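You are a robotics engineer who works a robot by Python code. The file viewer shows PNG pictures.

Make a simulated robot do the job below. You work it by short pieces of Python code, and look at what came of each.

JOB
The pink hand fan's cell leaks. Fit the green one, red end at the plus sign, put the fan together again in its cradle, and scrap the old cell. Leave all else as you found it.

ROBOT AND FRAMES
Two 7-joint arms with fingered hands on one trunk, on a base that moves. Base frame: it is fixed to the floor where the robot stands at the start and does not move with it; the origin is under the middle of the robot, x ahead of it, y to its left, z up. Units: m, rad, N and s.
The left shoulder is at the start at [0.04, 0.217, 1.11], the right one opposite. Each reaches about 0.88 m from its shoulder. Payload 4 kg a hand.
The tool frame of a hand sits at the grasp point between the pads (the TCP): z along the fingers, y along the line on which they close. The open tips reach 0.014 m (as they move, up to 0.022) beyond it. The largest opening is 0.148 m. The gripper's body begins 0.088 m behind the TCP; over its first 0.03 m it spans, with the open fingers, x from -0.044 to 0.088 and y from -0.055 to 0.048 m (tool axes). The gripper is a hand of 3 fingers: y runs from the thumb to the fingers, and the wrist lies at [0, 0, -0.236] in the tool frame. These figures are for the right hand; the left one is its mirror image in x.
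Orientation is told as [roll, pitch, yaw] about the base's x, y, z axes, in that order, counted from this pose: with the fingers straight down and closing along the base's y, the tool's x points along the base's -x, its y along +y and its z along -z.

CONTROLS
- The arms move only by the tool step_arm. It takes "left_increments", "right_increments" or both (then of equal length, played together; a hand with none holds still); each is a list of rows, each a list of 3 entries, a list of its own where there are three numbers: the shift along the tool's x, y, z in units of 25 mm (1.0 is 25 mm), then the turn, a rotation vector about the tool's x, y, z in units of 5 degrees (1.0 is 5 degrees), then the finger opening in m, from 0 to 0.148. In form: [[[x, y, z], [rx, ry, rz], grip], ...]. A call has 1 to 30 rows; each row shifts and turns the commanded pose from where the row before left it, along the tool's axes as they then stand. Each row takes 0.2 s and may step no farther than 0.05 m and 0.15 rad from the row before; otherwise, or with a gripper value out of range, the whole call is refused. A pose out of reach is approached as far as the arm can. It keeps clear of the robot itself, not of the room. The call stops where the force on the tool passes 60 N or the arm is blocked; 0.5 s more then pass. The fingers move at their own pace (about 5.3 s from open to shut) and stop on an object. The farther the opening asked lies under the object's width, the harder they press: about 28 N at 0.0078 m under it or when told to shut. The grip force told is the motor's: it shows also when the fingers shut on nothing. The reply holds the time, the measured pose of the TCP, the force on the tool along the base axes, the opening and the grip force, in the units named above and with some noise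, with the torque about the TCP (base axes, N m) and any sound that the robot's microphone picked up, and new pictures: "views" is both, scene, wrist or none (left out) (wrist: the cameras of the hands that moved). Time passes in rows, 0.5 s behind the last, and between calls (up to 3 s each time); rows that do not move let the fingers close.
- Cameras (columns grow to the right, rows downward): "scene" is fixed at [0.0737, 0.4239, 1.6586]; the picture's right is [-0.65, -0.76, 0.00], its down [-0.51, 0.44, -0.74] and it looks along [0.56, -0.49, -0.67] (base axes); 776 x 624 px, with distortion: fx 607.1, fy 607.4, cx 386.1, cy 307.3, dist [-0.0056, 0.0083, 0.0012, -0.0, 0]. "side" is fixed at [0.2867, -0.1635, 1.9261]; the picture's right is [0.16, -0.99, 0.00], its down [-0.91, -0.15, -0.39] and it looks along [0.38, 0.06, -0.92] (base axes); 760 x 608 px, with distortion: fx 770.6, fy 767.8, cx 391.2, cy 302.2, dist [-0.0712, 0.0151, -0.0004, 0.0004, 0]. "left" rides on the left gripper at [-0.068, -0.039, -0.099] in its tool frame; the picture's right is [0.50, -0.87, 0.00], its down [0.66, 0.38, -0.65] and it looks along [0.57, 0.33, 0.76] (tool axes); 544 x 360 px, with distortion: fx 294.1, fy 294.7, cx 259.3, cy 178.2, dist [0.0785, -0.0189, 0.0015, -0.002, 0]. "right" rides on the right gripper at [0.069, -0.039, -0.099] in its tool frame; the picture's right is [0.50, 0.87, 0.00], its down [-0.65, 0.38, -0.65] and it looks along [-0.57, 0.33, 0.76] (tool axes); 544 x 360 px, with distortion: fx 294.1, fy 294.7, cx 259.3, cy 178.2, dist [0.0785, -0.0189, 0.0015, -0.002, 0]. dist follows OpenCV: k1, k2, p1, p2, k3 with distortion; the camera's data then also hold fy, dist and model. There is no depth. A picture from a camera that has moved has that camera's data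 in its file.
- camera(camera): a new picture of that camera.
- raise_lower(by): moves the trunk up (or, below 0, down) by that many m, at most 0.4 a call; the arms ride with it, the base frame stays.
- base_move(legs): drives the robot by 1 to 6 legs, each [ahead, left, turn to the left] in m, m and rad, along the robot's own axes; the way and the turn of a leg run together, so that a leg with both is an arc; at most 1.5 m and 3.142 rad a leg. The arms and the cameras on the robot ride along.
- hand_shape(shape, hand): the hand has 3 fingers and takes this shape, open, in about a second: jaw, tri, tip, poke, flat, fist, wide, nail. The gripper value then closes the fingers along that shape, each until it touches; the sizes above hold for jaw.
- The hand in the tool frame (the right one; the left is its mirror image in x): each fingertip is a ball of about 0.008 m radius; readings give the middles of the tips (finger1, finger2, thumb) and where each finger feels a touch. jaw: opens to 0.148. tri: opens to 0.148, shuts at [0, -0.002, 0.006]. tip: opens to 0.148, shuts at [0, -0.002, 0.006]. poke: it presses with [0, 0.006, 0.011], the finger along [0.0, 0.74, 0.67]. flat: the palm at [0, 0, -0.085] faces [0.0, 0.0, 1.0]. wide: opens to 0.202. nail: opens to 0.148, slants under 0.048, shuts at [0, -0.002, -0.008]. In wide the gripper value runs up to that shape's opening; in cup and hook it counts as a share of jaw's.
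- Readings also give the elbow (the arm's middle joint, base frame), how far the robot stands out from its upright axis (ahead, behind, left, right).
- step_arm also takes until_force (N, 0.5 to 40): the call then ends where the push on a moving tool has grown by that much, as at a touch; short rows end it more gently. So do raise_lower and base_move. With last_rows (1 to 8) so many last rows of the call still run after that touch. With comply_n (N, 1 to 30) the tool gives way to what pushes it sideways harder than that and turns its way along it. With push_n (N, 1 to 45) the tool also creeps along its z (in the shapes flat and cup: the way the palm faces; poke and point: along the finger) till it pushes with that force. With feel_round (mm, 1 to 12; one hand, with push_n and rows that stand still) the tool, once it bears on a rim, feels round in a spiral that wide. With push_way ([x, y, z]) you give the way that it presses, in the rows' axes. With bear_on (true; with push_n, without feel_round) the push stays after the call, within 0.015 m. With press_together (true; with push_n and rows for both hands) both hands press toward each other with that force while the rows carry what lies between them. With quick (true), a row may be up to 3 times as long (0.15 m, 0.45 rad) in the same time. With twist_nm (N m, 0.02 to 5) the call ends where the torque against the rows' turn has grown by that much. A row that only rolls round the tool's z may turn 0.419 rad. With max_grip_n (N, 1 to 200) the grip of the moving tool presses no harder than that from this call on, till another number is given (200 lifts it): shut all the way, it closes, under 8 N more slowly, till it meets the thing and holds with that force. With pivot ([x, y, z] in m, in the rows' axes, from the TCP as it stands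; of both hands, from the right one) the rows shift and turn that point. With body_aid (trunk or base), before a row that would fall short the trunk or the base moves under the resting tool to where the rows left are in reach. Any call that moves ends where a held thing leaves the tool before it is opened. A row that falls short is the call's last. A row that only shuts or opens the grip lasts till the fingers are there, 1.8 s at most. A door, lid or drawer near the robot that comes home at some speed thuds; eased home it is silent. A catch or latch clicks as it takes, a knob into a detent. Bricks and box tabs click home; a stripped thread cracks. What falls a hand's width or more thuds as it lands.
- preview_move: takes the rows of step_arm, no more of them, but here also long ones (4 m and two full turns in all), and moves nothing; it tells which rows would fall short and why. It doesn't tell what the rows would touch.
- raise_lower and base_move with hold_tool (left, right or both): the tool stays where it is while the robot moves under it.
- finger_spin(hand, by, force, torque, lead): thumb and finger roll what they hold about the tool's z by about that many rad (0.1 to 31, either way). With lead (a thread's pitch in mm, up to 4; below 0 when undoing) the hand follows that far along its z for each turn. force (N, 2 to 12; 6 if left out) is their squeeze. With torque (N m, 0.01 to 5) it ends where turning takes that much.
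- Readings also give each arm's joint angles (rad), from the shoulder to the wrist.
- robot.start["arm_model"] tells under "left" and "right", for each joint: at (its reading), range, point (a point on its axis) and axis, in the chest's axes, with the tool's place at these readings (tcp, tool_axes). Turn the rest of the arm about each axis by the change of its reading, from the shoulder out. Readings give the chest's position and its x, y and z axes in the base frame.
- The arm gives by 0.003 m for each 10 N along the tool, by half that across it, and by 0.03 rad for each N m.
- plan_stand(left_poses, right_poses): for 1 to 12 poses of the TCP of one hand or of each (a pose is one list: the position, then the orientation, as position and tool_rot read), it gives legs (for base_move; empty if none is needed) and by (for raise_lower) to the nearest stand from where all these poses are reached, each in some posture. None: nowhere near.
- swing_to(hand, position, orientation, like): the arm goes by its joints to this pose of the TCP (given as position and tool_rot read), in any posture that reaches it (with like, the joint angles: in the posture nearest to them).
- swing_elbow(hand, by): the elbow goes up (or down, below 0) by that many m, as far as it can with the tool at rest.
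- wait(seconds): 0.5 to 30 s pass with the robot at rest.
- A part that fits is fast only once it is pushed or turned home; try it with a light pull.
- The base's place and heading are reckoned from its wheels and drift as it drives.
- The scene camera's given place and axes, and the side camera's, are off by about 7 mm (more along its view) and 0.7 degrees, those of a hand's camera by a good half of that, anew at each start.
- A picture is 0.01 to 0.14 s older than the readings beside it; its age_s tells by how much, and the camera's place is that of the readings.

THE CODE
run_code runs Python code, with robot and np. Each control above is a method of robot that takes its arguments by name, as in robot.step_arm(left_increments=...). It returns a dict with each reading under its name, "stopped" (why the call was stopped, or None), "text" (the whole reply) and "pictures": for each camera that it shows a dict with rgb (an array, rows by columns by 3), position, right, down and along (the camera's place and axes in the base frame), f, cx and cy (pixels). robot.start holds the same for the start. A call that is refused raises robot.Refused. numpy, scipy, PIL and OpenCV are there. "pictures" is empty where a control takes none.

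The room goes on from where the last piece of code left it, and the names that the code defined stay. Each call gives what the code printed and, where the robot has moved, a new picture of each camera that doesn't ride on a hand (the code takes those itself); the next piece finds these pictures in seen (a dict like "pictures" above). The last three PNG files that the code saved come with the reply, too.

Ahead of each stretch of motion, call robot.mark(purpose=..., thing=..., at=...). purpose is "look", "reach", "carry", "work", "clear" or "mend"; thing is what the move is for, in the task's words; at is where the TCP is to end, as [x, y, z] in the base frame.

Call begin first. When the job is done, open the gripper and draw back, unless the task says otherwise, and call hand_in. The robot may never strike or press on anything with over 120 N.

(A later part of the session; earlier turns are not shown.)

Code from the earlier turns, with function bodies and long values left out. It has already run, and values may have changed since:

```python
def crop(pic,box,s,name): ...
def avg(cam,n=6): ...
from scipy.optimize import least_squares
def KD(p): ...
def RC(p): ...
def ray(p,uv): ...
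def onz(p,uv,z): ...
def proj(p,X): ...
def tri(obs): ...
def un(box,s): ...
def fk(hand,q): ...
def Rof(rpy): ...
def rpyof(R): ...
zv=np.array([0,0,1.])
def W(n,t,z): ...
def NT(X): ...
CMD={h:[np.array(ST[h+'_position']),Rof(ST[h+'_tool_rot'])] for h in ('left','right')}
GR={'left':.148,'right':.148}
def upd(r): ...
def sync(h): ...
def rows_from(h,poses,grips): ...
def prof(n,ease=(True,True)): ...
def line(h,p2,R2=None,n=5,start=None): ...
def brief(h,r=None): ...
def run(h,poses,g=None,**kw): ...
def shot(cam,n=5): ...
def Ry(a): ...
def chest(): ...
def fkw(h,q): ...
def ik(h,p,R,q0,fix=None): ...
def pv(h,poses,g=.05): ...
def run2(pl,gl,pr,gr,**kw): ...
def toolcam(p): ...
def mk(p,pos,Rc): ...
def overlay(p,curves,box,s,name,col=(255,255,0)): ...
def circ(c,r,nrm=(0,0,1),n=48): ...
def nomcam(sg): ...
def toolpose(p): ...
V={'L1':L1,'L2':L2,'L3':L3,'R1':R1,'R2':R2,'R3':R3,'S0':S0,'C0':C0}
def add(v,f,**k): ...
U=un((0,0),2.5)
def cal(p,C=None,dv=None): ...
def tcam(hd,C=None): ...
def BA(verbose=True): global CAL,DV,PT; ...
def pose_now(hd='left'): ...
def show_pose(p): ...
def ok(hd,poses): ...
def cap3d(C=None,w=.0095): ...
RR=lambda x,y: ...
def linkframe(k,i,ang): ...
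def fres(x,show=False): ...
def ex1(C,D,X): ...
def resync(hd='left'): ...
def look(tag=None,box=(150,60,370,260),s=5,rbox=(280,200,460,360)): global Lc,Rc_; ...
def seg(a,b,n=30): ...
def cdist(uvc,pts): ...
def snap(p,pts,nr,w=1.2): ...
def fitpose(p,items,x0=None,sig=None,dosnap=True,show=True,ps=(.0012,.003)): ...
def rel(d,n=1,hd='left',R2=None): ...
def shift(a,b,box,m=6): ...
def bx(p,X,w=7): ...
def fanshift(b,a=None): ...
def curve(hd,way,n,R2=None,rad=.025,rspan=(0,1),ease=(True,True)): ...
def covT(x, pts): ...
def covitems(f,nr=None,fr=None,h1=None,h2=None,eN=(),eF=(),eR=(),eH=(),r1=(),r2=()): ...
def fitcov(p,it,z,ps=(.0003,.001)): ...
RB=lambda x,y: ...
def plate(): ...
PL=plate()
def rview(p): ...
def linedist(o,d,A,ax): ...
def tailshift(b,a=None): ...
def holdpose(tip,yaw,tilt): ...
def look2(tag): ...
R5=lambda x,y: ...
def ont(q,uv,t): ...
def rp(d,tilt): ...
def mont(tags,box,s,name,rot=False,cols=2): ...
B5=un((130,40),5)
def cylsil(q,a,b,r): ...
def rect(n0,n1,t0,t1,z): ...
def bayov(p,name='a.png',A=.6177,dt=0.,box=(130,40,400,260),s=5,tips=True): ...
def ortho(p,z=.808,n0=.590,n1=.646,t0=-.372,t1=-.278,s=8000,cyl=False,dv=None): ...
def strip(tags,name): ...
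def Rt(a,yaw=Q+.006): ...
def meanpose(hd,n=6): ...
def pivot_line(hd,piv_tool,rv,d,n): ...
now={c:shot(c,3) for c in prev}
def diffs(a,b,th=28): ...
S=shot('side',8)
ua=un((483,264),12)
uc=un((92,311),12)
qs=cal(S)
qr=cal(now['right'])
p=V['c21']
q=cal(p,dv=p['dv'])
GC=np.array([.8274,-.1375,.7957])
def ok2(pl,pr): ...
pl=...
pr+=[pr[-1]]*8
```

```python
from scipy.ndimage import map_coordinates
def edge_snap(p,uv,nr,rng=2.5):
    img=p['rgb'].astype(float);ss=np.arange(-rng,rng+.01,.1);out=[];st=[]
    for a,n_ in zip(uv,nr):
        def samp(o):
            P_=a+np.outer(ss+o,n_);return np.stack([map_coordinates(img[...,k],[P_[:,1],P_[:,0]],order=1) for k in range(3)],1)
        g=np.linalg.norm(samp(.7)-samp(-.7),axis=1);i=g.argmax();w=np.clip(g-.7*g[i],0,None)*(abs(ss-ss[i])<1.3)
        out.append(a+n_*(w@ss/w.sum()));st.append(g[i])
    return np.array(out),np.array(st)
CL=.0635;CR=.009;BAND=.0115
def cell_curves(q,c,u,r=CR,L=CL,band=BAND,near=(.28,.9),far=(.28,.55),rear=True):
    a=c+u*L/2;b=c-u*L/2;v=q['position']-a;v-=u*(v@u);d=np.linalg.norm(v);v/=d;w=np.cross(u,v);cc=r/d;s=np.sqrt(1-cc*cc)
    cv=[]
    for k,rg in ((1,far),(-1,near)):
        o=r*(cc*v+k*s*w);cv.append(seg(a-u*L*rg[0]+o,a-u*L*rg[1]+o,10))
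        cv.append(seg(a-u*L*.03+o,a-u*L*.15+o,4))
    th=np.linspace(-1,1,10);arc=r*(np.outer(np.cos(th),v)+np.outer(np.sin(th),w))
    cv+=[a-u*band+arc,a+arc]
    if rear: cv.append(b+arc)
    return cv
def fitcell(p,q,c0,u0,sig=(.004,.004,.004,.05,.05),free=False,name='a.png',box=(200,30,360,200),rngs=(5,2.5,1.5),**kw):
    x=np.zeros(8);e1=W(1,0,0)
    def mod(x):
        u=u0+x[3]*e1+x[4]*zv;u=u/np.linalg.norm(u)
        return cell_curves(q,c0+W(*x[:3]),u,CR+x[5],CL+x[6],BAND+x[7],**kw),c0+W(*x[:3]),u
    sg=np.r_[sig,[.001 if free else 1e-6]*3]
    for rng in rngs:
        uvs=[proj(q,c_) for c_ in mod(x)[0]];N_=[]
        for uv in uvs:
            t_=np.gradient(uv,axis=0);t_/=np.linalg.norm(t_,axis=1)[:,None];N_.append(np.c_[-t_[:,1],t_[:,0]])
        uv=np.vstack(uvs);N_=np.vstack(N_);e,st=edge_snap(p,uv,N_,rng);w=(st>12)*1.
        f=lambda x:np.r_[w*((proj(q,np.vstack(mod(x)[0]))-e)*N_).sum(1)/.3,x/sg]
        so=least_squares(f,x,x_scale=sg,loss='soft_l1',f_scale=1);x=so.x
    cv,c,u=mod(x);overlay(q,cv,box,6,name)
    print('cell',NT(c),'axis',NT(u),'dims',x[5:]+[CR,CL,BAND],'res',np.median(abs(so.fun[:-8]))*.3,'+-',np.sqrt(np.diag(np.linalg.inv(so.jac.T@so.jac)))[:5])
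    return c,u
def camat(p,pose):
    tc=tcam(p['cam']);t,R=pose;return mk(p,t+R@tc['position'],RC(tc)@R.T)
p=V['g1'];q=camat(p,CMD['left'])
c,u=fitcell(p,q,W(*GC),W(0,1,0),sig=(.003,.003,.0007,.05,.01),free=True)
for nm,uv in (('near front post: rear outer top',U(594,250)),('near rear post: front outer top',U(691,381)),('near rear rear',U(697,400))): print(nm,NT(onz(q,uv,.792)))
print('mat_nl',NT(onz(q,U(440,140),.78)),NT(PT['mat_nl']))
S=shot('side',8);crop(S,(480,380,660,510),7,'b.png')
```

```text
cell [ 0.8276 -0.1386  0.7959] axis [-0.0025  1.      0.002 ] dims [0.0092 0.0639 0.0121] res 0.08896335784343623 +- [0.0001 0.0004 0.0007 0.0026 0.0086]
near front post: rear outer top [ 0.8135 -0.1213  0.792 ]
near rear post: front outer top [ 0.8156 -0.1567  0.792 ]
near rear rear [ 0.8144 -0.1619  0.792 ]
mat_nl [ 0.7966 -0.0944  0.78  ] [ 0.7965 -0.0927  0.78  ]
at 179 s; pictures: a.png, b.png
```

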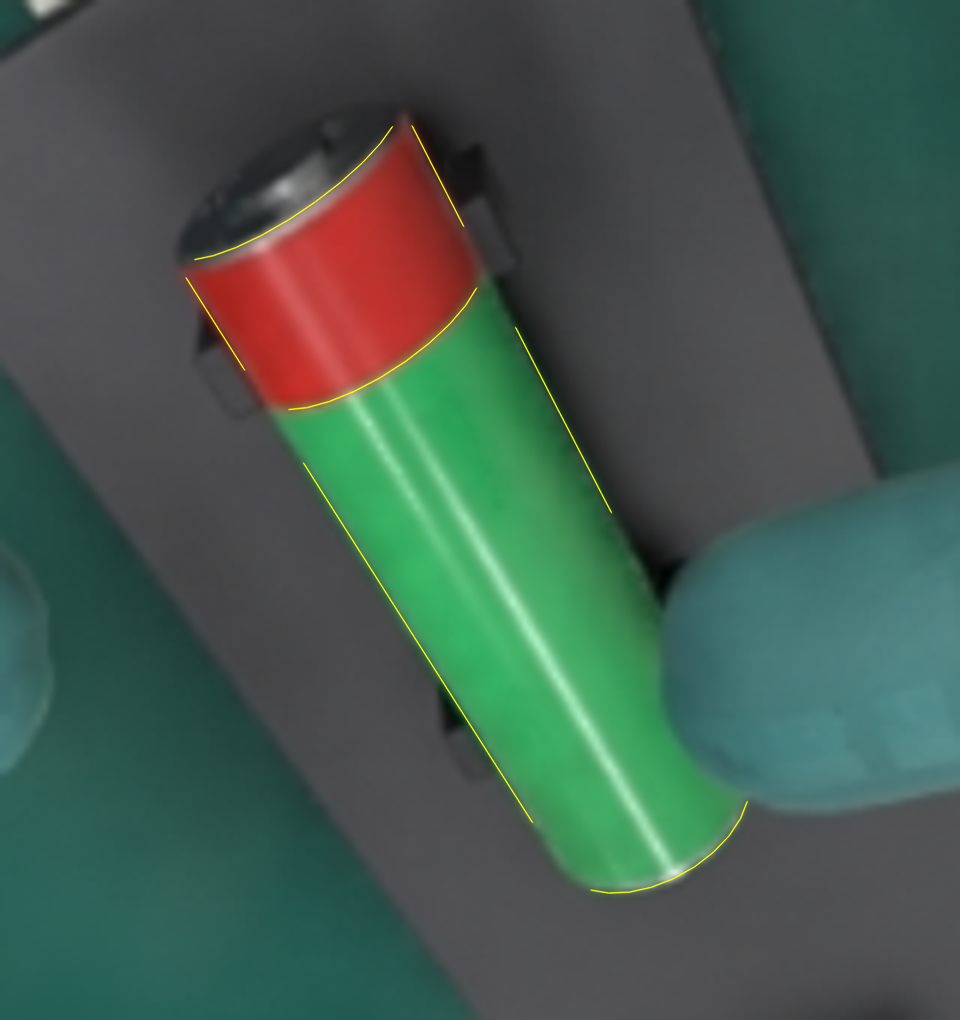

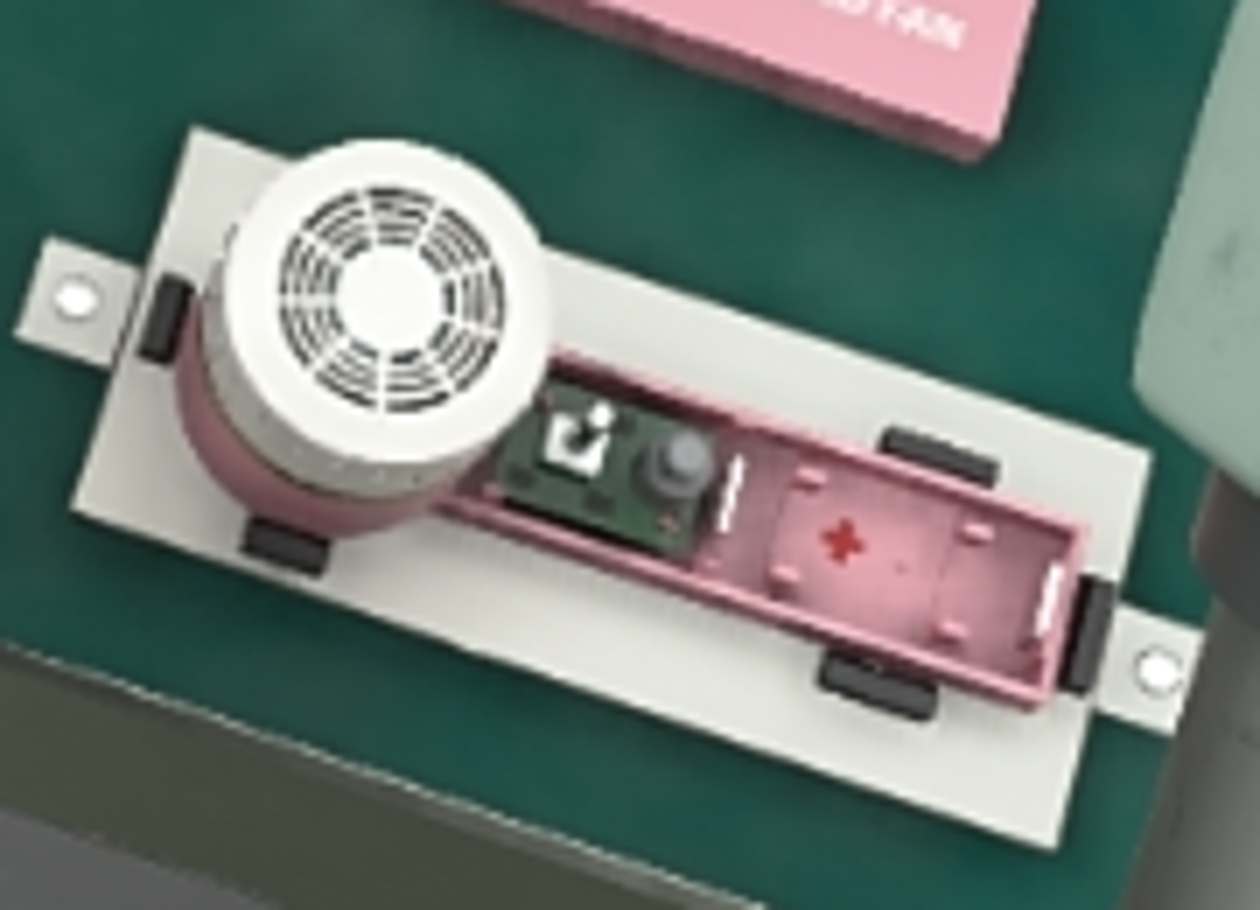

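```python
CR=.0092;CL=.0639;BAND=.0121
r=run('left',line('left',W(.8167,-.1388,.7908),None,5),.046)
r=run('left',[tuple(CMD['left'])]*2,.002,max_grip_n=8)
print(r['left_fingertips'])
look('g2');p=V['g2'];q=camat(p,CMD['left'])
c,u=fitcell(p,q,c,u,sig=(.003,.003,.003,.05,.05),box=(170,50,390,240),near=(.22,.33),far=(.22,.33),rear=True)
```

```text
left t 180.5 ntz [ 0.8172 -0.139   0.7929] cmd [ 0.8167 -0.1388  0.7908] rot [0.002, 0.001, 1.39] F [-0.5 -0.1  0.5] M [-0.04 -0.01 -0.04] w 0.0473 gf 0.1 stop None
    {"left joints allow a turn about the tool's z of": [3.491, -2.793]}
left t 183.2 ntz [ 0.8165 -0.1392  0.7925] cmd [ 0.8167 -0.1388  0.7908] rot [0.003, 0.001, 1.39] F [-3.6 -0.4 -0.5] M [ 0.03 -0.01  0.01] w 0.0254 gf 7.9 stop None
    {'left_mean force': [-0.61, 0.2, 0.19], 'left_touch': [None, None, [0.0003, -0.0214, -0.0091]], 'right_mean force': [-0.09, 0.18, 0.01], "left joints allow a turn about the tool's z of": [3.491, -2.793]}
[[-0.0061, 0.0024, -0.0093], [0.0059, 0.0021, -0.0089], [-0.0002, -0.0263, -0.0089]]
pose [ 0.8165 -0.1389  0.7908] [0.0027 0.0014 1.578 ] cmd [ 0.8167 -0.1388  0.7908]
tips [[-0.0061, 0.0024, -0.0093], [0.0059, 0.0021, -0.0089], [-0.0002, -0.0263, -0.0089]]
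cell [ 0.8285 -0.1383  0.7963] axis [-0.0049  1.      0.0055] dims [0.0092 0.0639 0.0121] res 0.11184938430187848 +- [0.0001 0.0001 0.0002 0.002  0.0028]
at 183 s; pictures: scene, side, b.png, a.png
```

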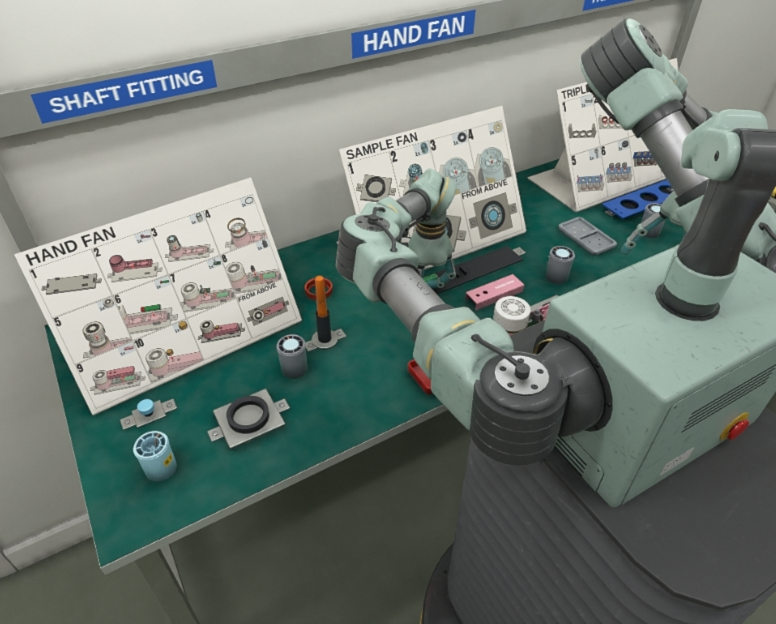

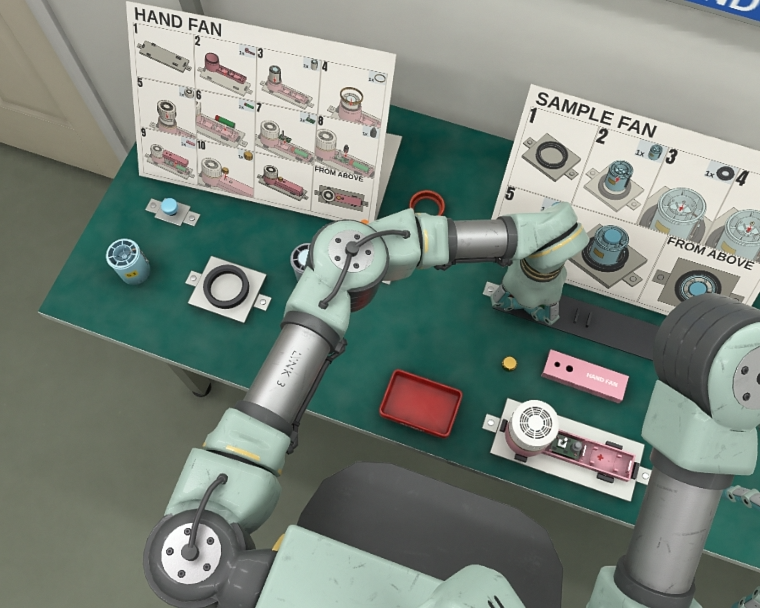

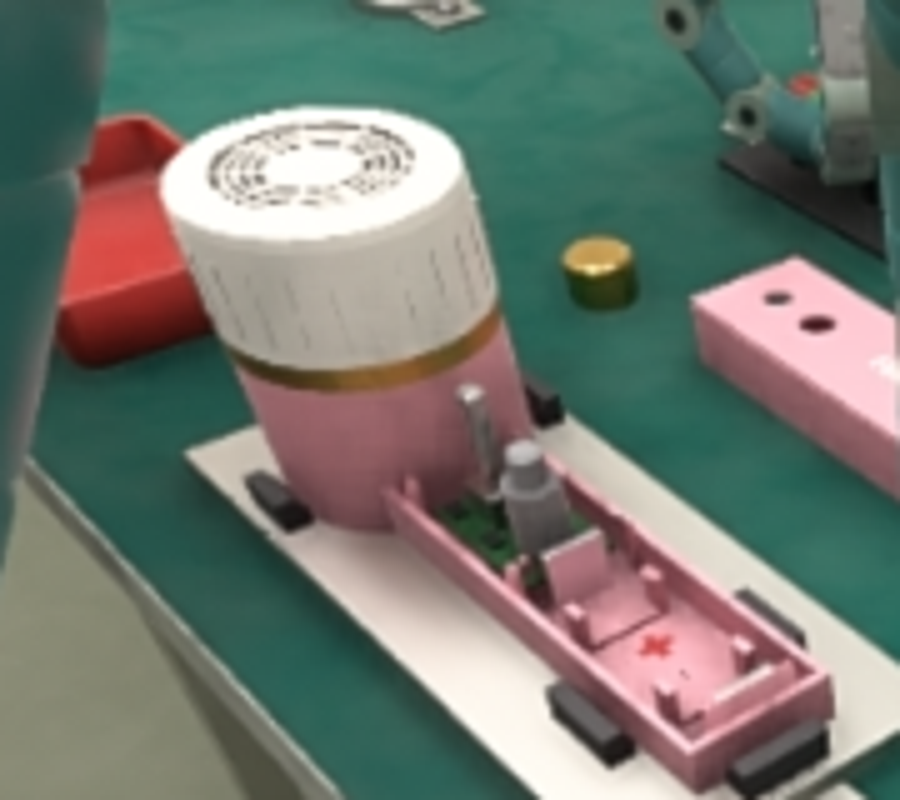

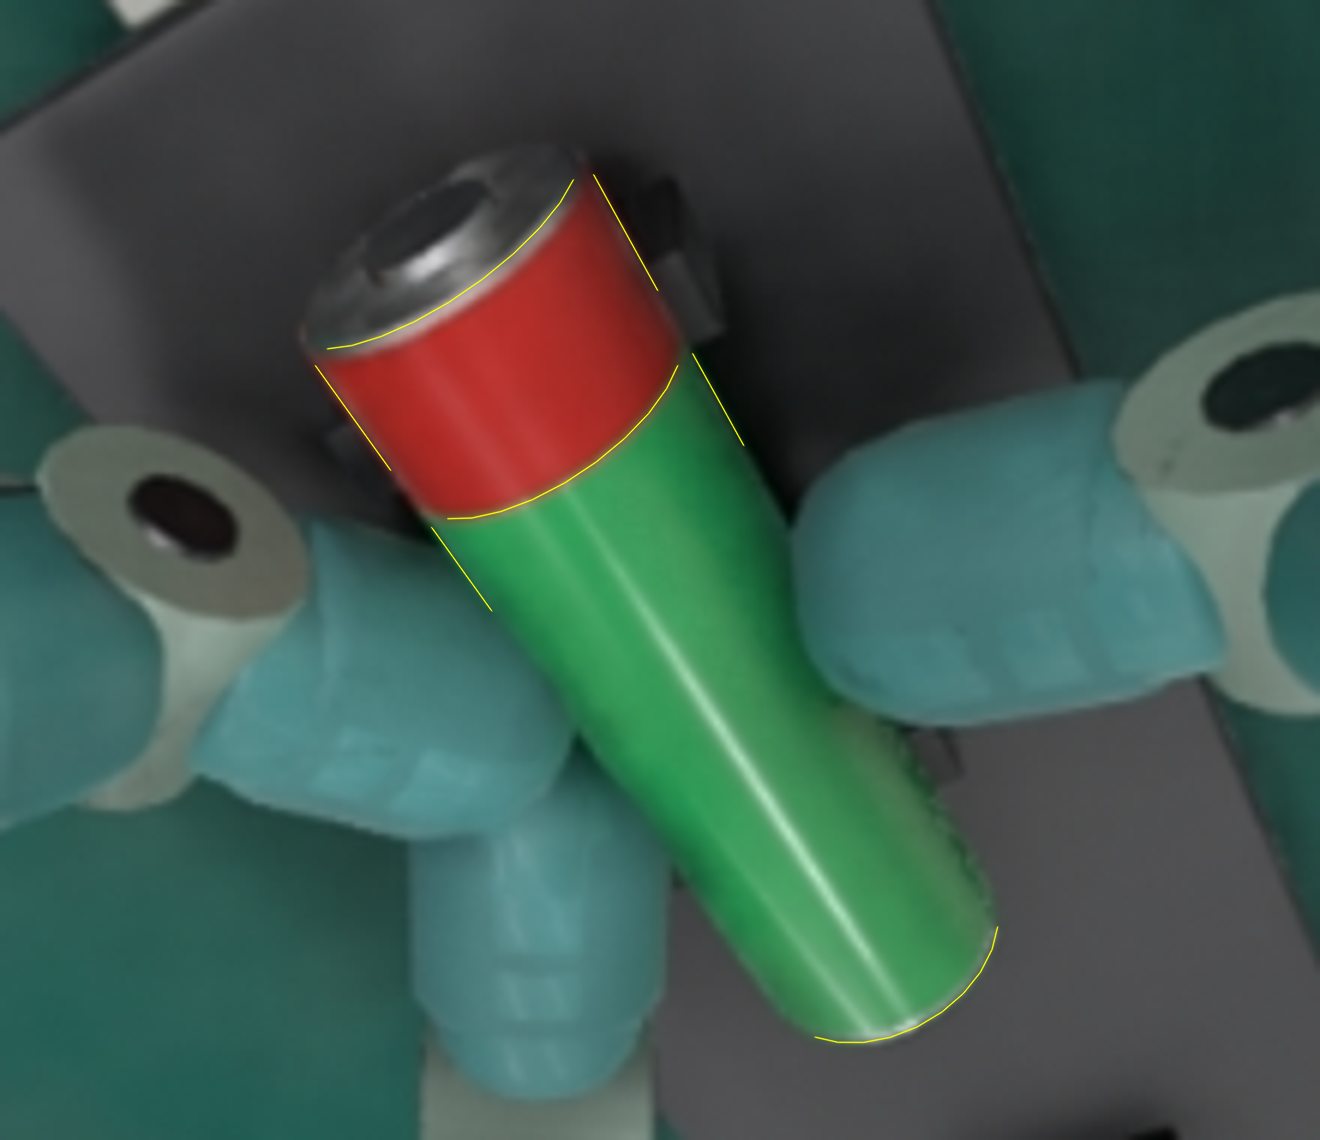

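```python
robot.mark(purpose='carry',thing='green cell',at=list(W(.605,-.3206,.802)))
c_rel=c-CMD['left'][0]
r=run('left',line('left',W(.8160,-.1388,.803),None,3),.002)
print(r['left_fingertips'])
look('g3');p=V['g3'];q=camat(p,CMD['left'])
c,u=fitcell(p,q,CMD['left'][0]+c_rel,u,sig=(.003,.003,.003,.08,.08),box=(170,50,390,240),near=(.22,.33),far=(.22,.33),rngs=(8,4,2.5,1.5))
print('in hand',NT(c-CMD['left'][0]))
```

```text
left t 184.3 ntz [ 0.8165 -0.1395  0.8047] cmd [ 0.816  -0.1388  0.803 ] rot [0.002, 0.001, 1.39] F [ 0.2 -0.3 -0.9] M [-0.06  0.01 -0.01] w 0.0254 gf 7.7 stop None
    {'left_touch': [None, None, [0.0001, -0.022, -0.0086]], "left joints allow a turn about the tool's z of": [3.491, -2.793]}
[[-0.0059, 0.0017, -0.0089], [0.0059, 0.0019, -0.009], [-0.0006, -0.0282, -0.0093]]
pose [ 0.817  -0.1397  0.8035] [0.0008 0.0024 1.5778] cmd [ 0.816  -0.1388  0.803 ]
tips [[-0.0059, 0.0017, -0.0089], [0.0059, 0.0019, -0.009], [-0.0006, -0.0282, -0.0093]]
cell [ 0.8283 -0.1389  0.8079] axis [-0.0005  1.     -0.0006] dims [0.0092 0.0639 0.0121] res 0.1778983716937101 +- [0.0001 0.0001 0.0002 0.002  0.0032]
in hand [ 0.0123 -0.0001  0.0049]
at 184 s; pictures: scene, side, b.png, a.png
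```

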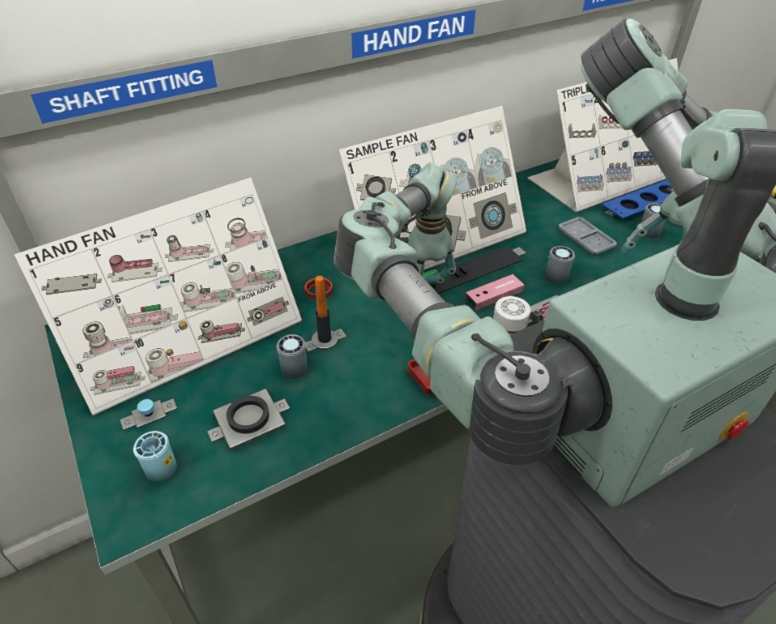

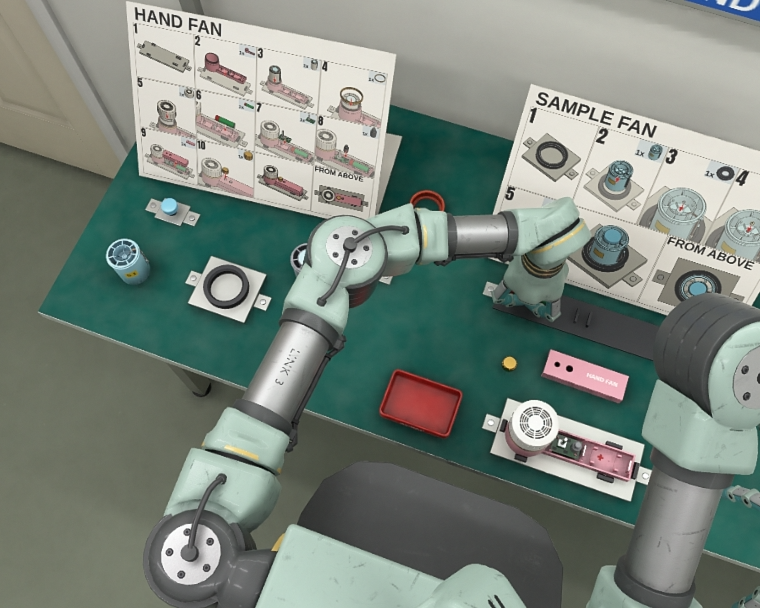

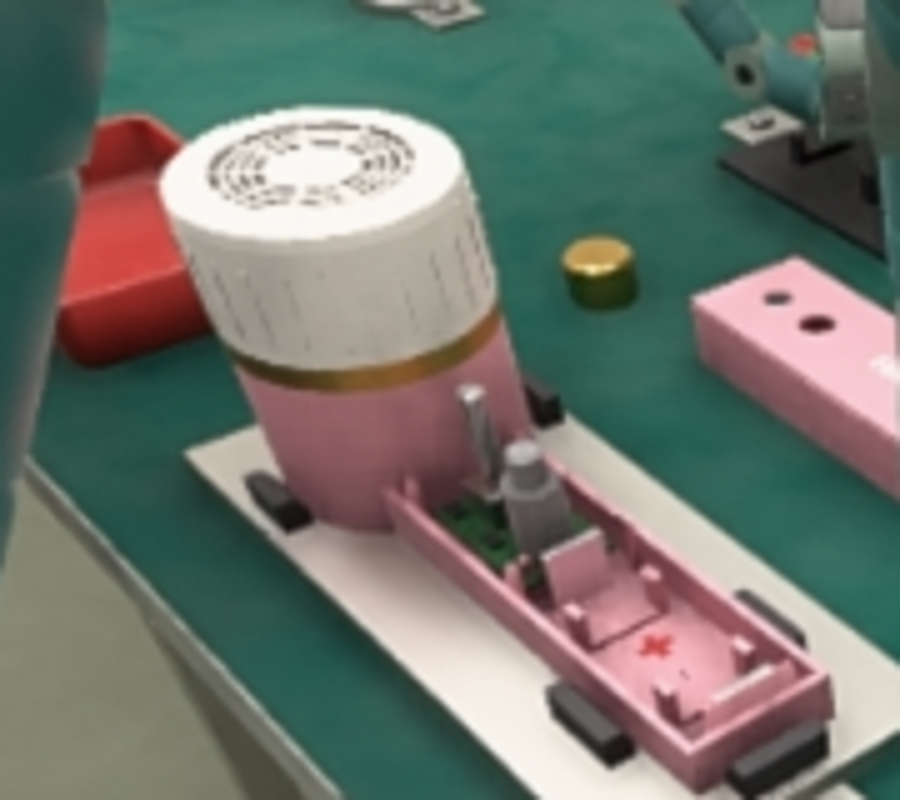

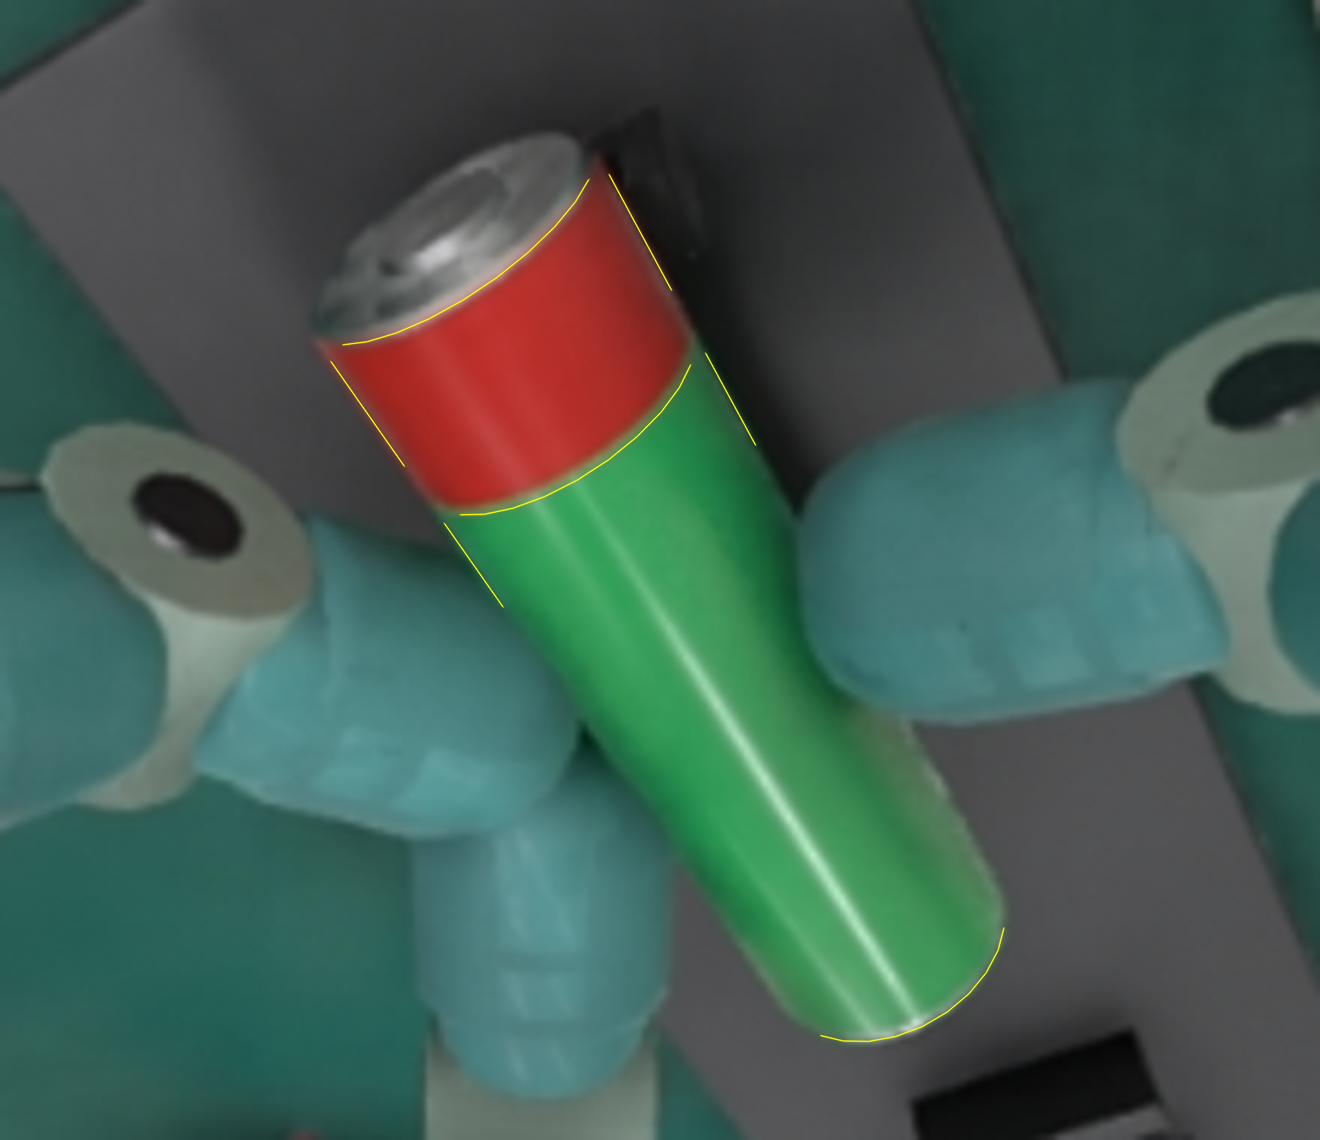

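```python
c_rel=c-CMD['left'][0]
pl=ok('left',curve('left',[W(.805,-.160,.832),W(.705,-.322,.838),W(.6045,-.3225,.838),W(.6045,-.3212,.8145)],18,None,rad=.05))
r=run('left',pl,.002)
print(r['left_fingertips'])
look('g4');p=V['g4'];q=camat(p,CMD['left'])
c,u=fitcell(p,q,CMD['left'][0]+c_rel,u,sig=(.003,.003,.003,.08,.08),box=(170,50,390,240),near=(.22,.33),far=(.22,.33),rngs=(3,2.5,1.5))
print('in hand',NT(c-CMD['left'][0]))
crop(Lc,(0,0,544,360),2.5,'c.png')
```

```text
left t 188.3 ntz [ 0.6053 -0.3219  0.8145] cmd [ 0.6045 -0.3212  0.8145] rot [0.002, 0.001, 1.39] F [-0.1 -0.4 -0.3] M [ 0.04 -0.   -0.01] w 0.0254 gf 7.8 stop None
    {'left_touch': [None, None, [-0.0004, -0.0217, -0.0083]], "left joints allow a turn about the tool's z of": [4.363, -2.094]}
[[-0.0059, 0.0017, -0.0089], [0.0059, 0.0019, -0.009], [-0.0006, -0.0282, -0.0093]]
pose [ 0.6051 -0.321   0.8129] [-0.0002  0.0017  1.578 ] cmd [ 0.6045 -0.3212  0.8145]
tips [[-0.0059, 0.0017, -0.0089], [0.0059, 0.0019, -0.009], [-0.0006, -0.0282, -0.0093]]
cell [ 0.616  -0.3228  0.8174] axis [-0.0041  0.9993 -0.0384] dims [0.0092 0.0639 0.0121] res 0.3577398208412314 +- [0.0001 0.0002 0.0003 0.0035 0.0047]
in hand [ 0.0115 -0.0016  0.0029]
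at 188 s; pictures: scene, side, b.png, a.png, c.png
```

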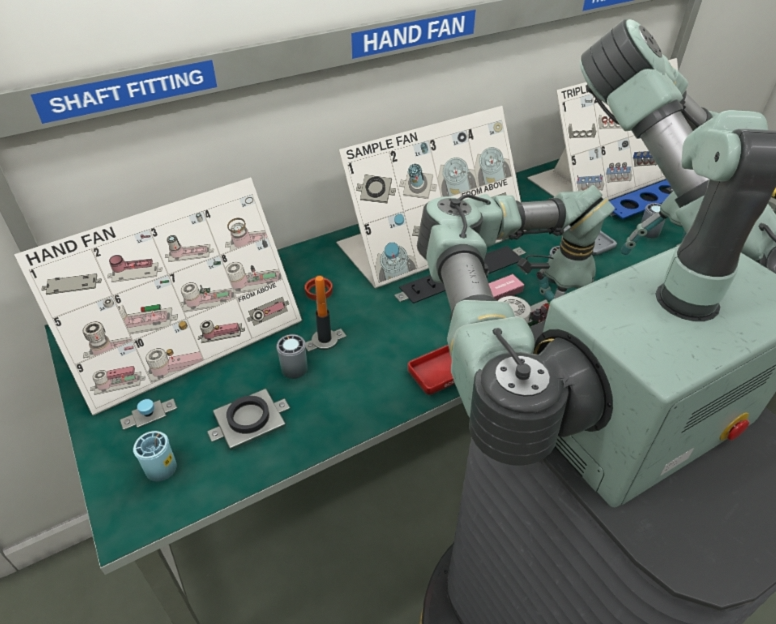

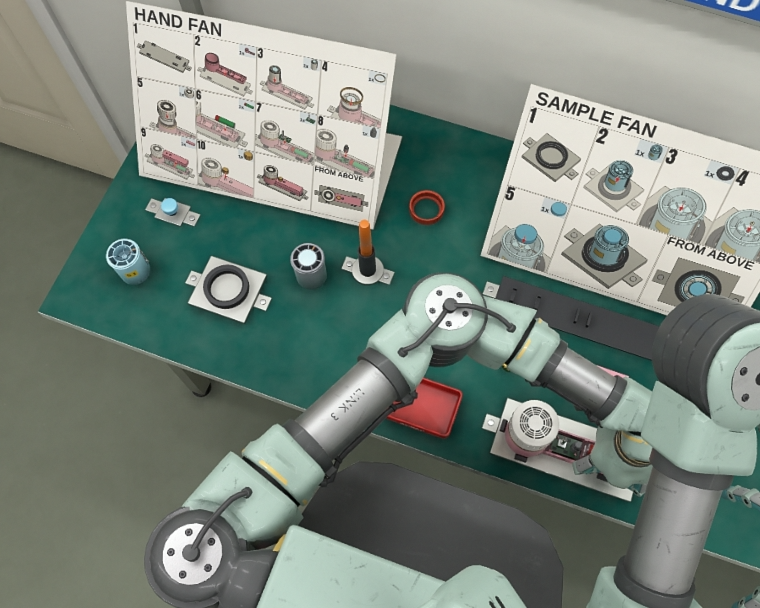

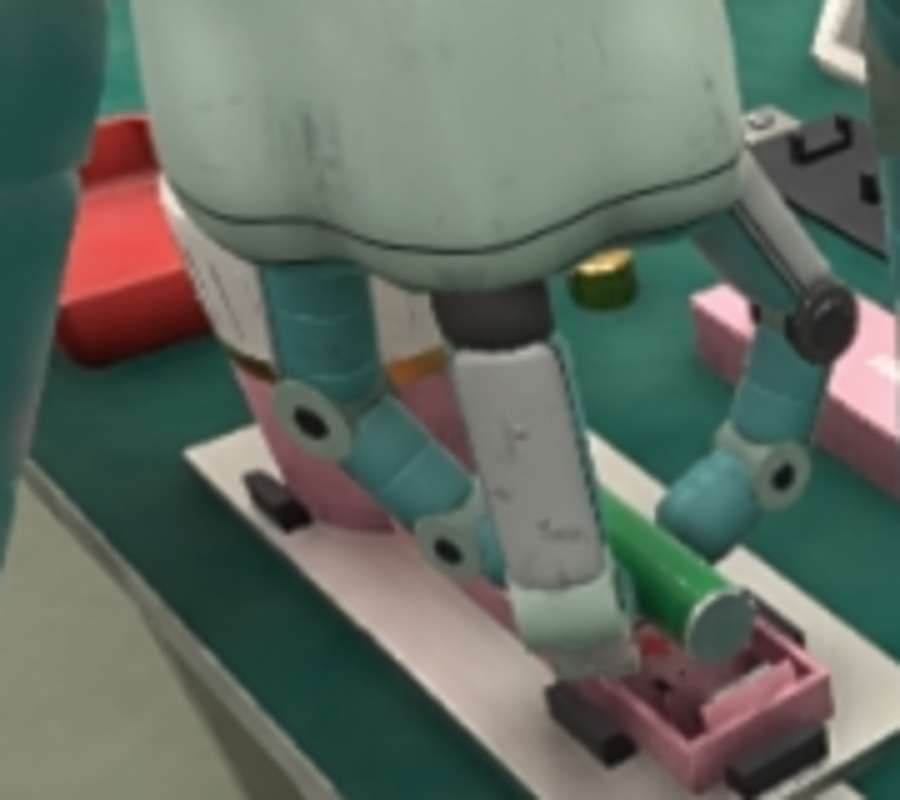

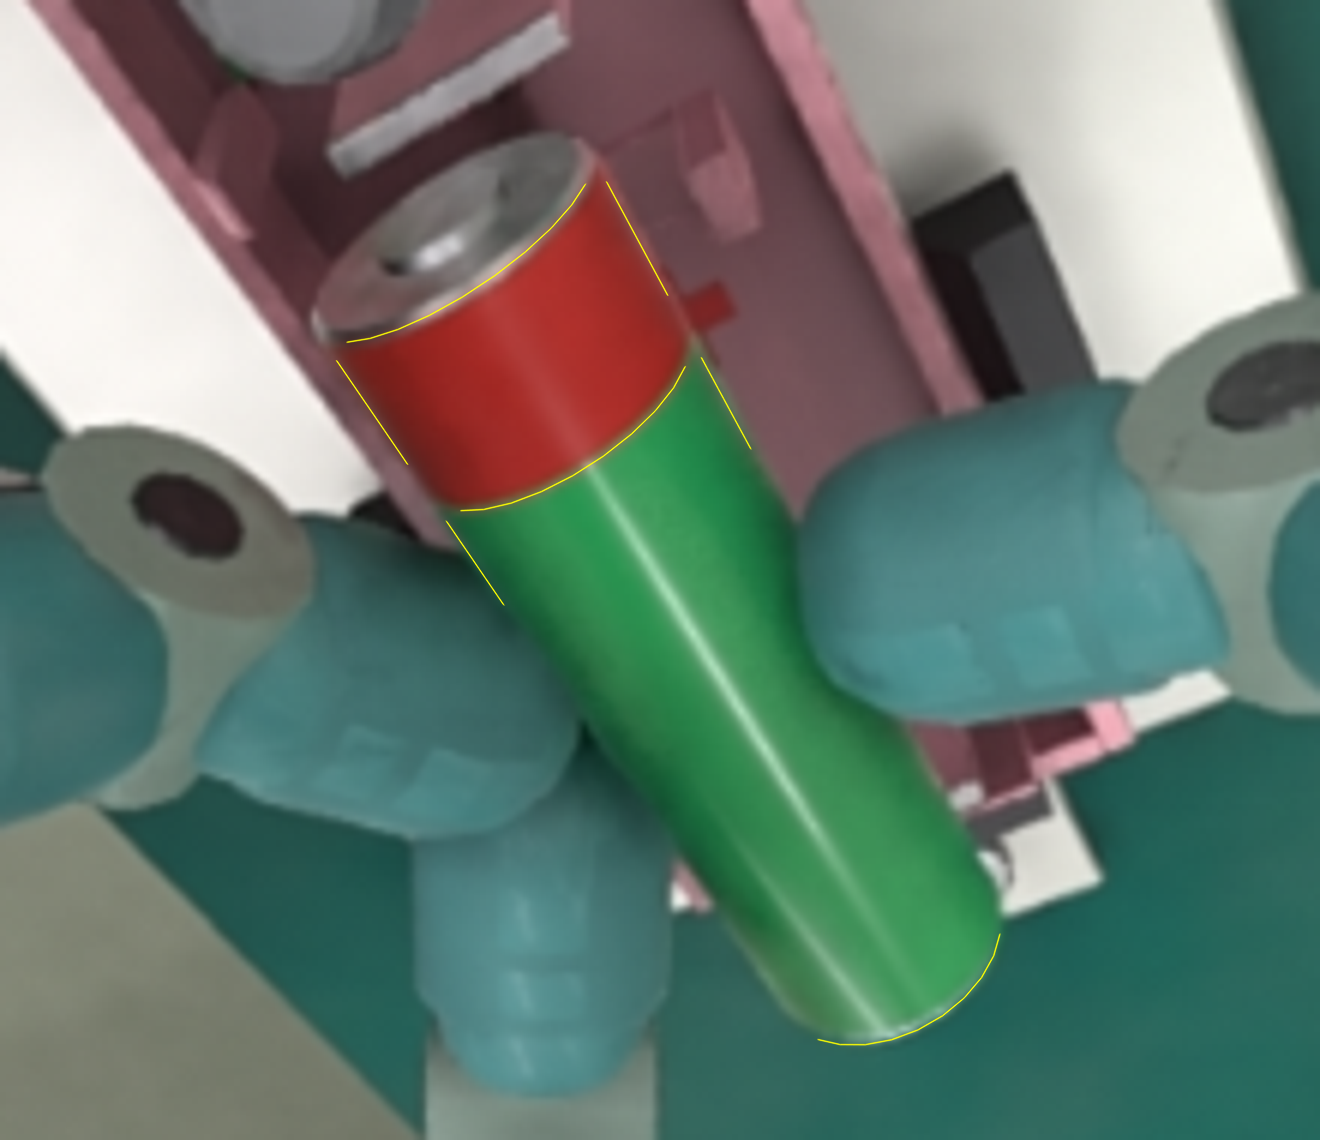

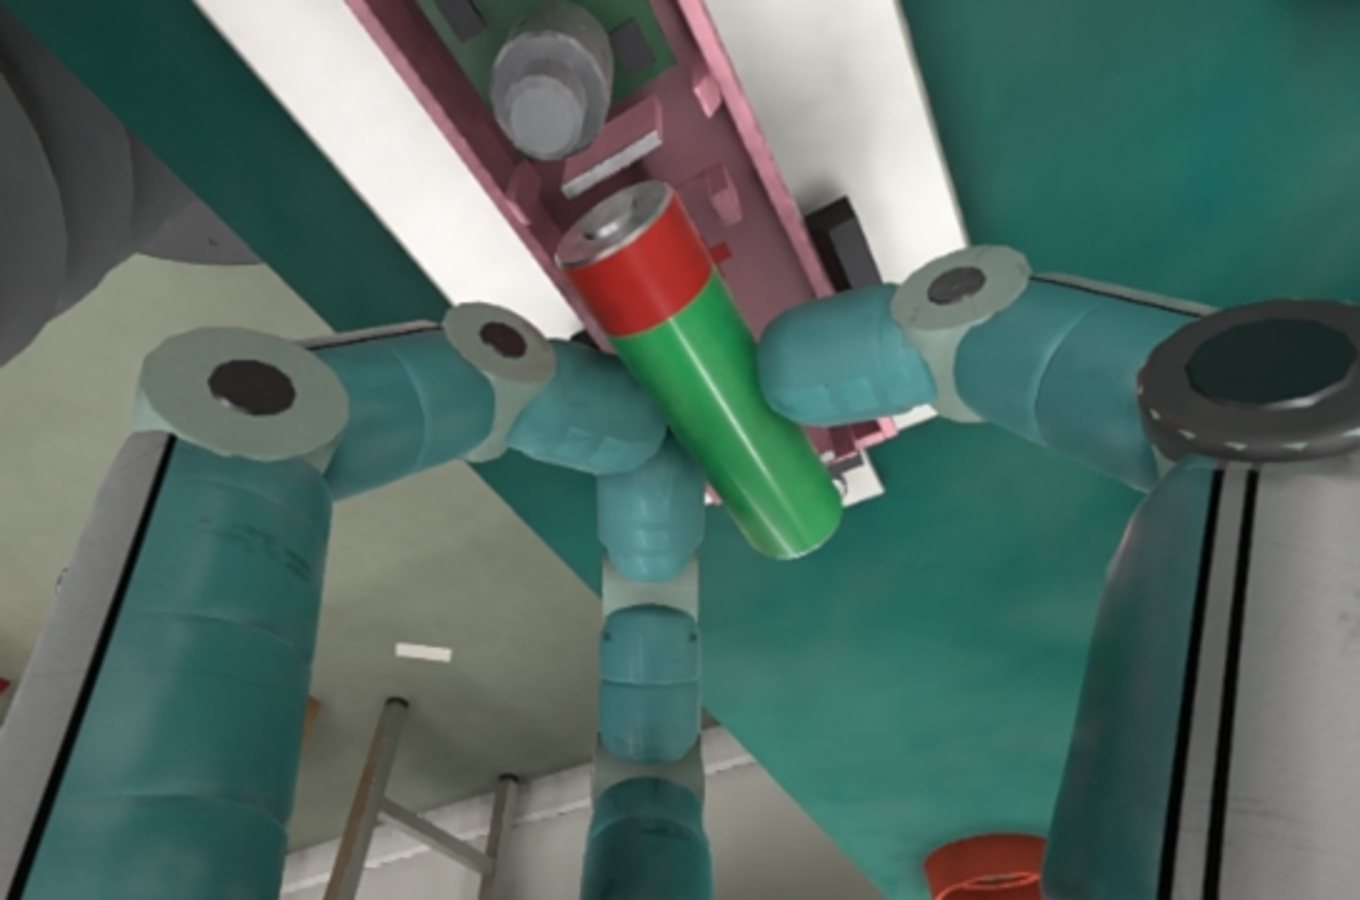

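```python
A6=un((170,50),6)
def bayfeat(p,feats):
    q=cal(p,dv=p['dv'])
    for nm,uv,z in feats: print(nm,NT(onz(q,uv,z)))
fitpose(p,[([PT['earR_f']],[A6(1102,880)]),(PL['F'],[U(900,20),U(932,130),U(964,235)]),(PL['N'],[U(210,20),U(320,158),U(440,302)])])
bayfeat(p,(('front plate near rear',A6(343,178),.807),('front plate far rear',A6(571,41),.807),('rear plate far front',A6(975,783),.807),('tail far',A6(1135,742),.8015),('post far',A6(723,198),.8005)))
tp,Rp=p['vis'];cc=tp+Rp@CMD['left'][1].T@c_rel;print('cell now',NT(cc))
# nub length from g3
q3=camat(V['g3'],V['g3']['cmd']);c3=V['g3']['cmd'][0]+c_rel
overlay(q3,[circ(c3+W(0,CL/2+.0012,0),.004,W(0,1,0)),circ(c3+W(0,CL/2,0),.0092,W(0,1,0))],(215,60,280,115),16,'a.png')
# old cell seated
p0=V['c20'];fitpose(p0,[([PT['earR_f']],[B5(1116,878)]),(PL['F'],[B5(1168,20),B5(1215,160),B5(1262,295)]),(PL['N'],[B5(365,680),B5(460,782),B5(535,860)])])
bayfeat(p0,(('front plate near rear',B5(399,312),.807),('front plate far rear',B5(598,198),.807)))
fitcell(p0,cal(p0,dv=p0['dv']),W(.617,-.3206,.8015),W(0,1,0),sig=(.002,.002,.0005,.01,.002),r=None,name='b.png') if False else None
q0=cal(p0,dv=p0['dv']);overlay(q0,cell_curves(q0,W(.617,-.3206,.8012),W(0,1,0),CR,CL,BAND),(190,60,350,230),7,'b.png')
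qr=cal(V['g4r']);overlay(qr,[circ(cc-W(0,CL/2,0),.0092,W(0,1,0)),rect(.6092,.6245,-.3527,-.3545,.807),[PT['plate_nr']],[PT['plate_fr']]],(275,175,345,245),14,'c.png')
```

```text
res px [-1.2  0.4  0.   0.2  0.  -2.6  0.5  1.8]
vis pose [ 0.6049 -0.3215  0.8133] [-0.0012  0.0017  1.5743] dv [-0.0001 -0.0007  0.0005 -0.0006  0.0017 -0.0033]
front plate near rear [ 0.6107 -0.2878  0.807 ]
front plate far rear [ 0.6264 -0.2876  0.807 ]
rear plate far front [ 0.627  -0.3525  0.807 ]
tail far [ 0.6389 -0.3597  0.8015]
post far [ 0.6293 -0.3029  0.8005]
cell now [ 0.6172 -0.3217  0.8182]
res px [-0.4  0.2  0.6  0.1 -0.5 -0.1  0.   0.2]
vis pose [ 0.6096 -0.3215  0.8009] [ 0.0437 -0.0044  1.5677] dv [ 0.0005  0.0005 -0.0003 -0.0015  0.004  -0.0054]
front plate near rear [ 0.6101 -0.2876  0.807 ]
front plate far rear [ 0.6259 -0.2873  0.807 ]
at 188 s; pictures: a.png, b.png, c.png
```

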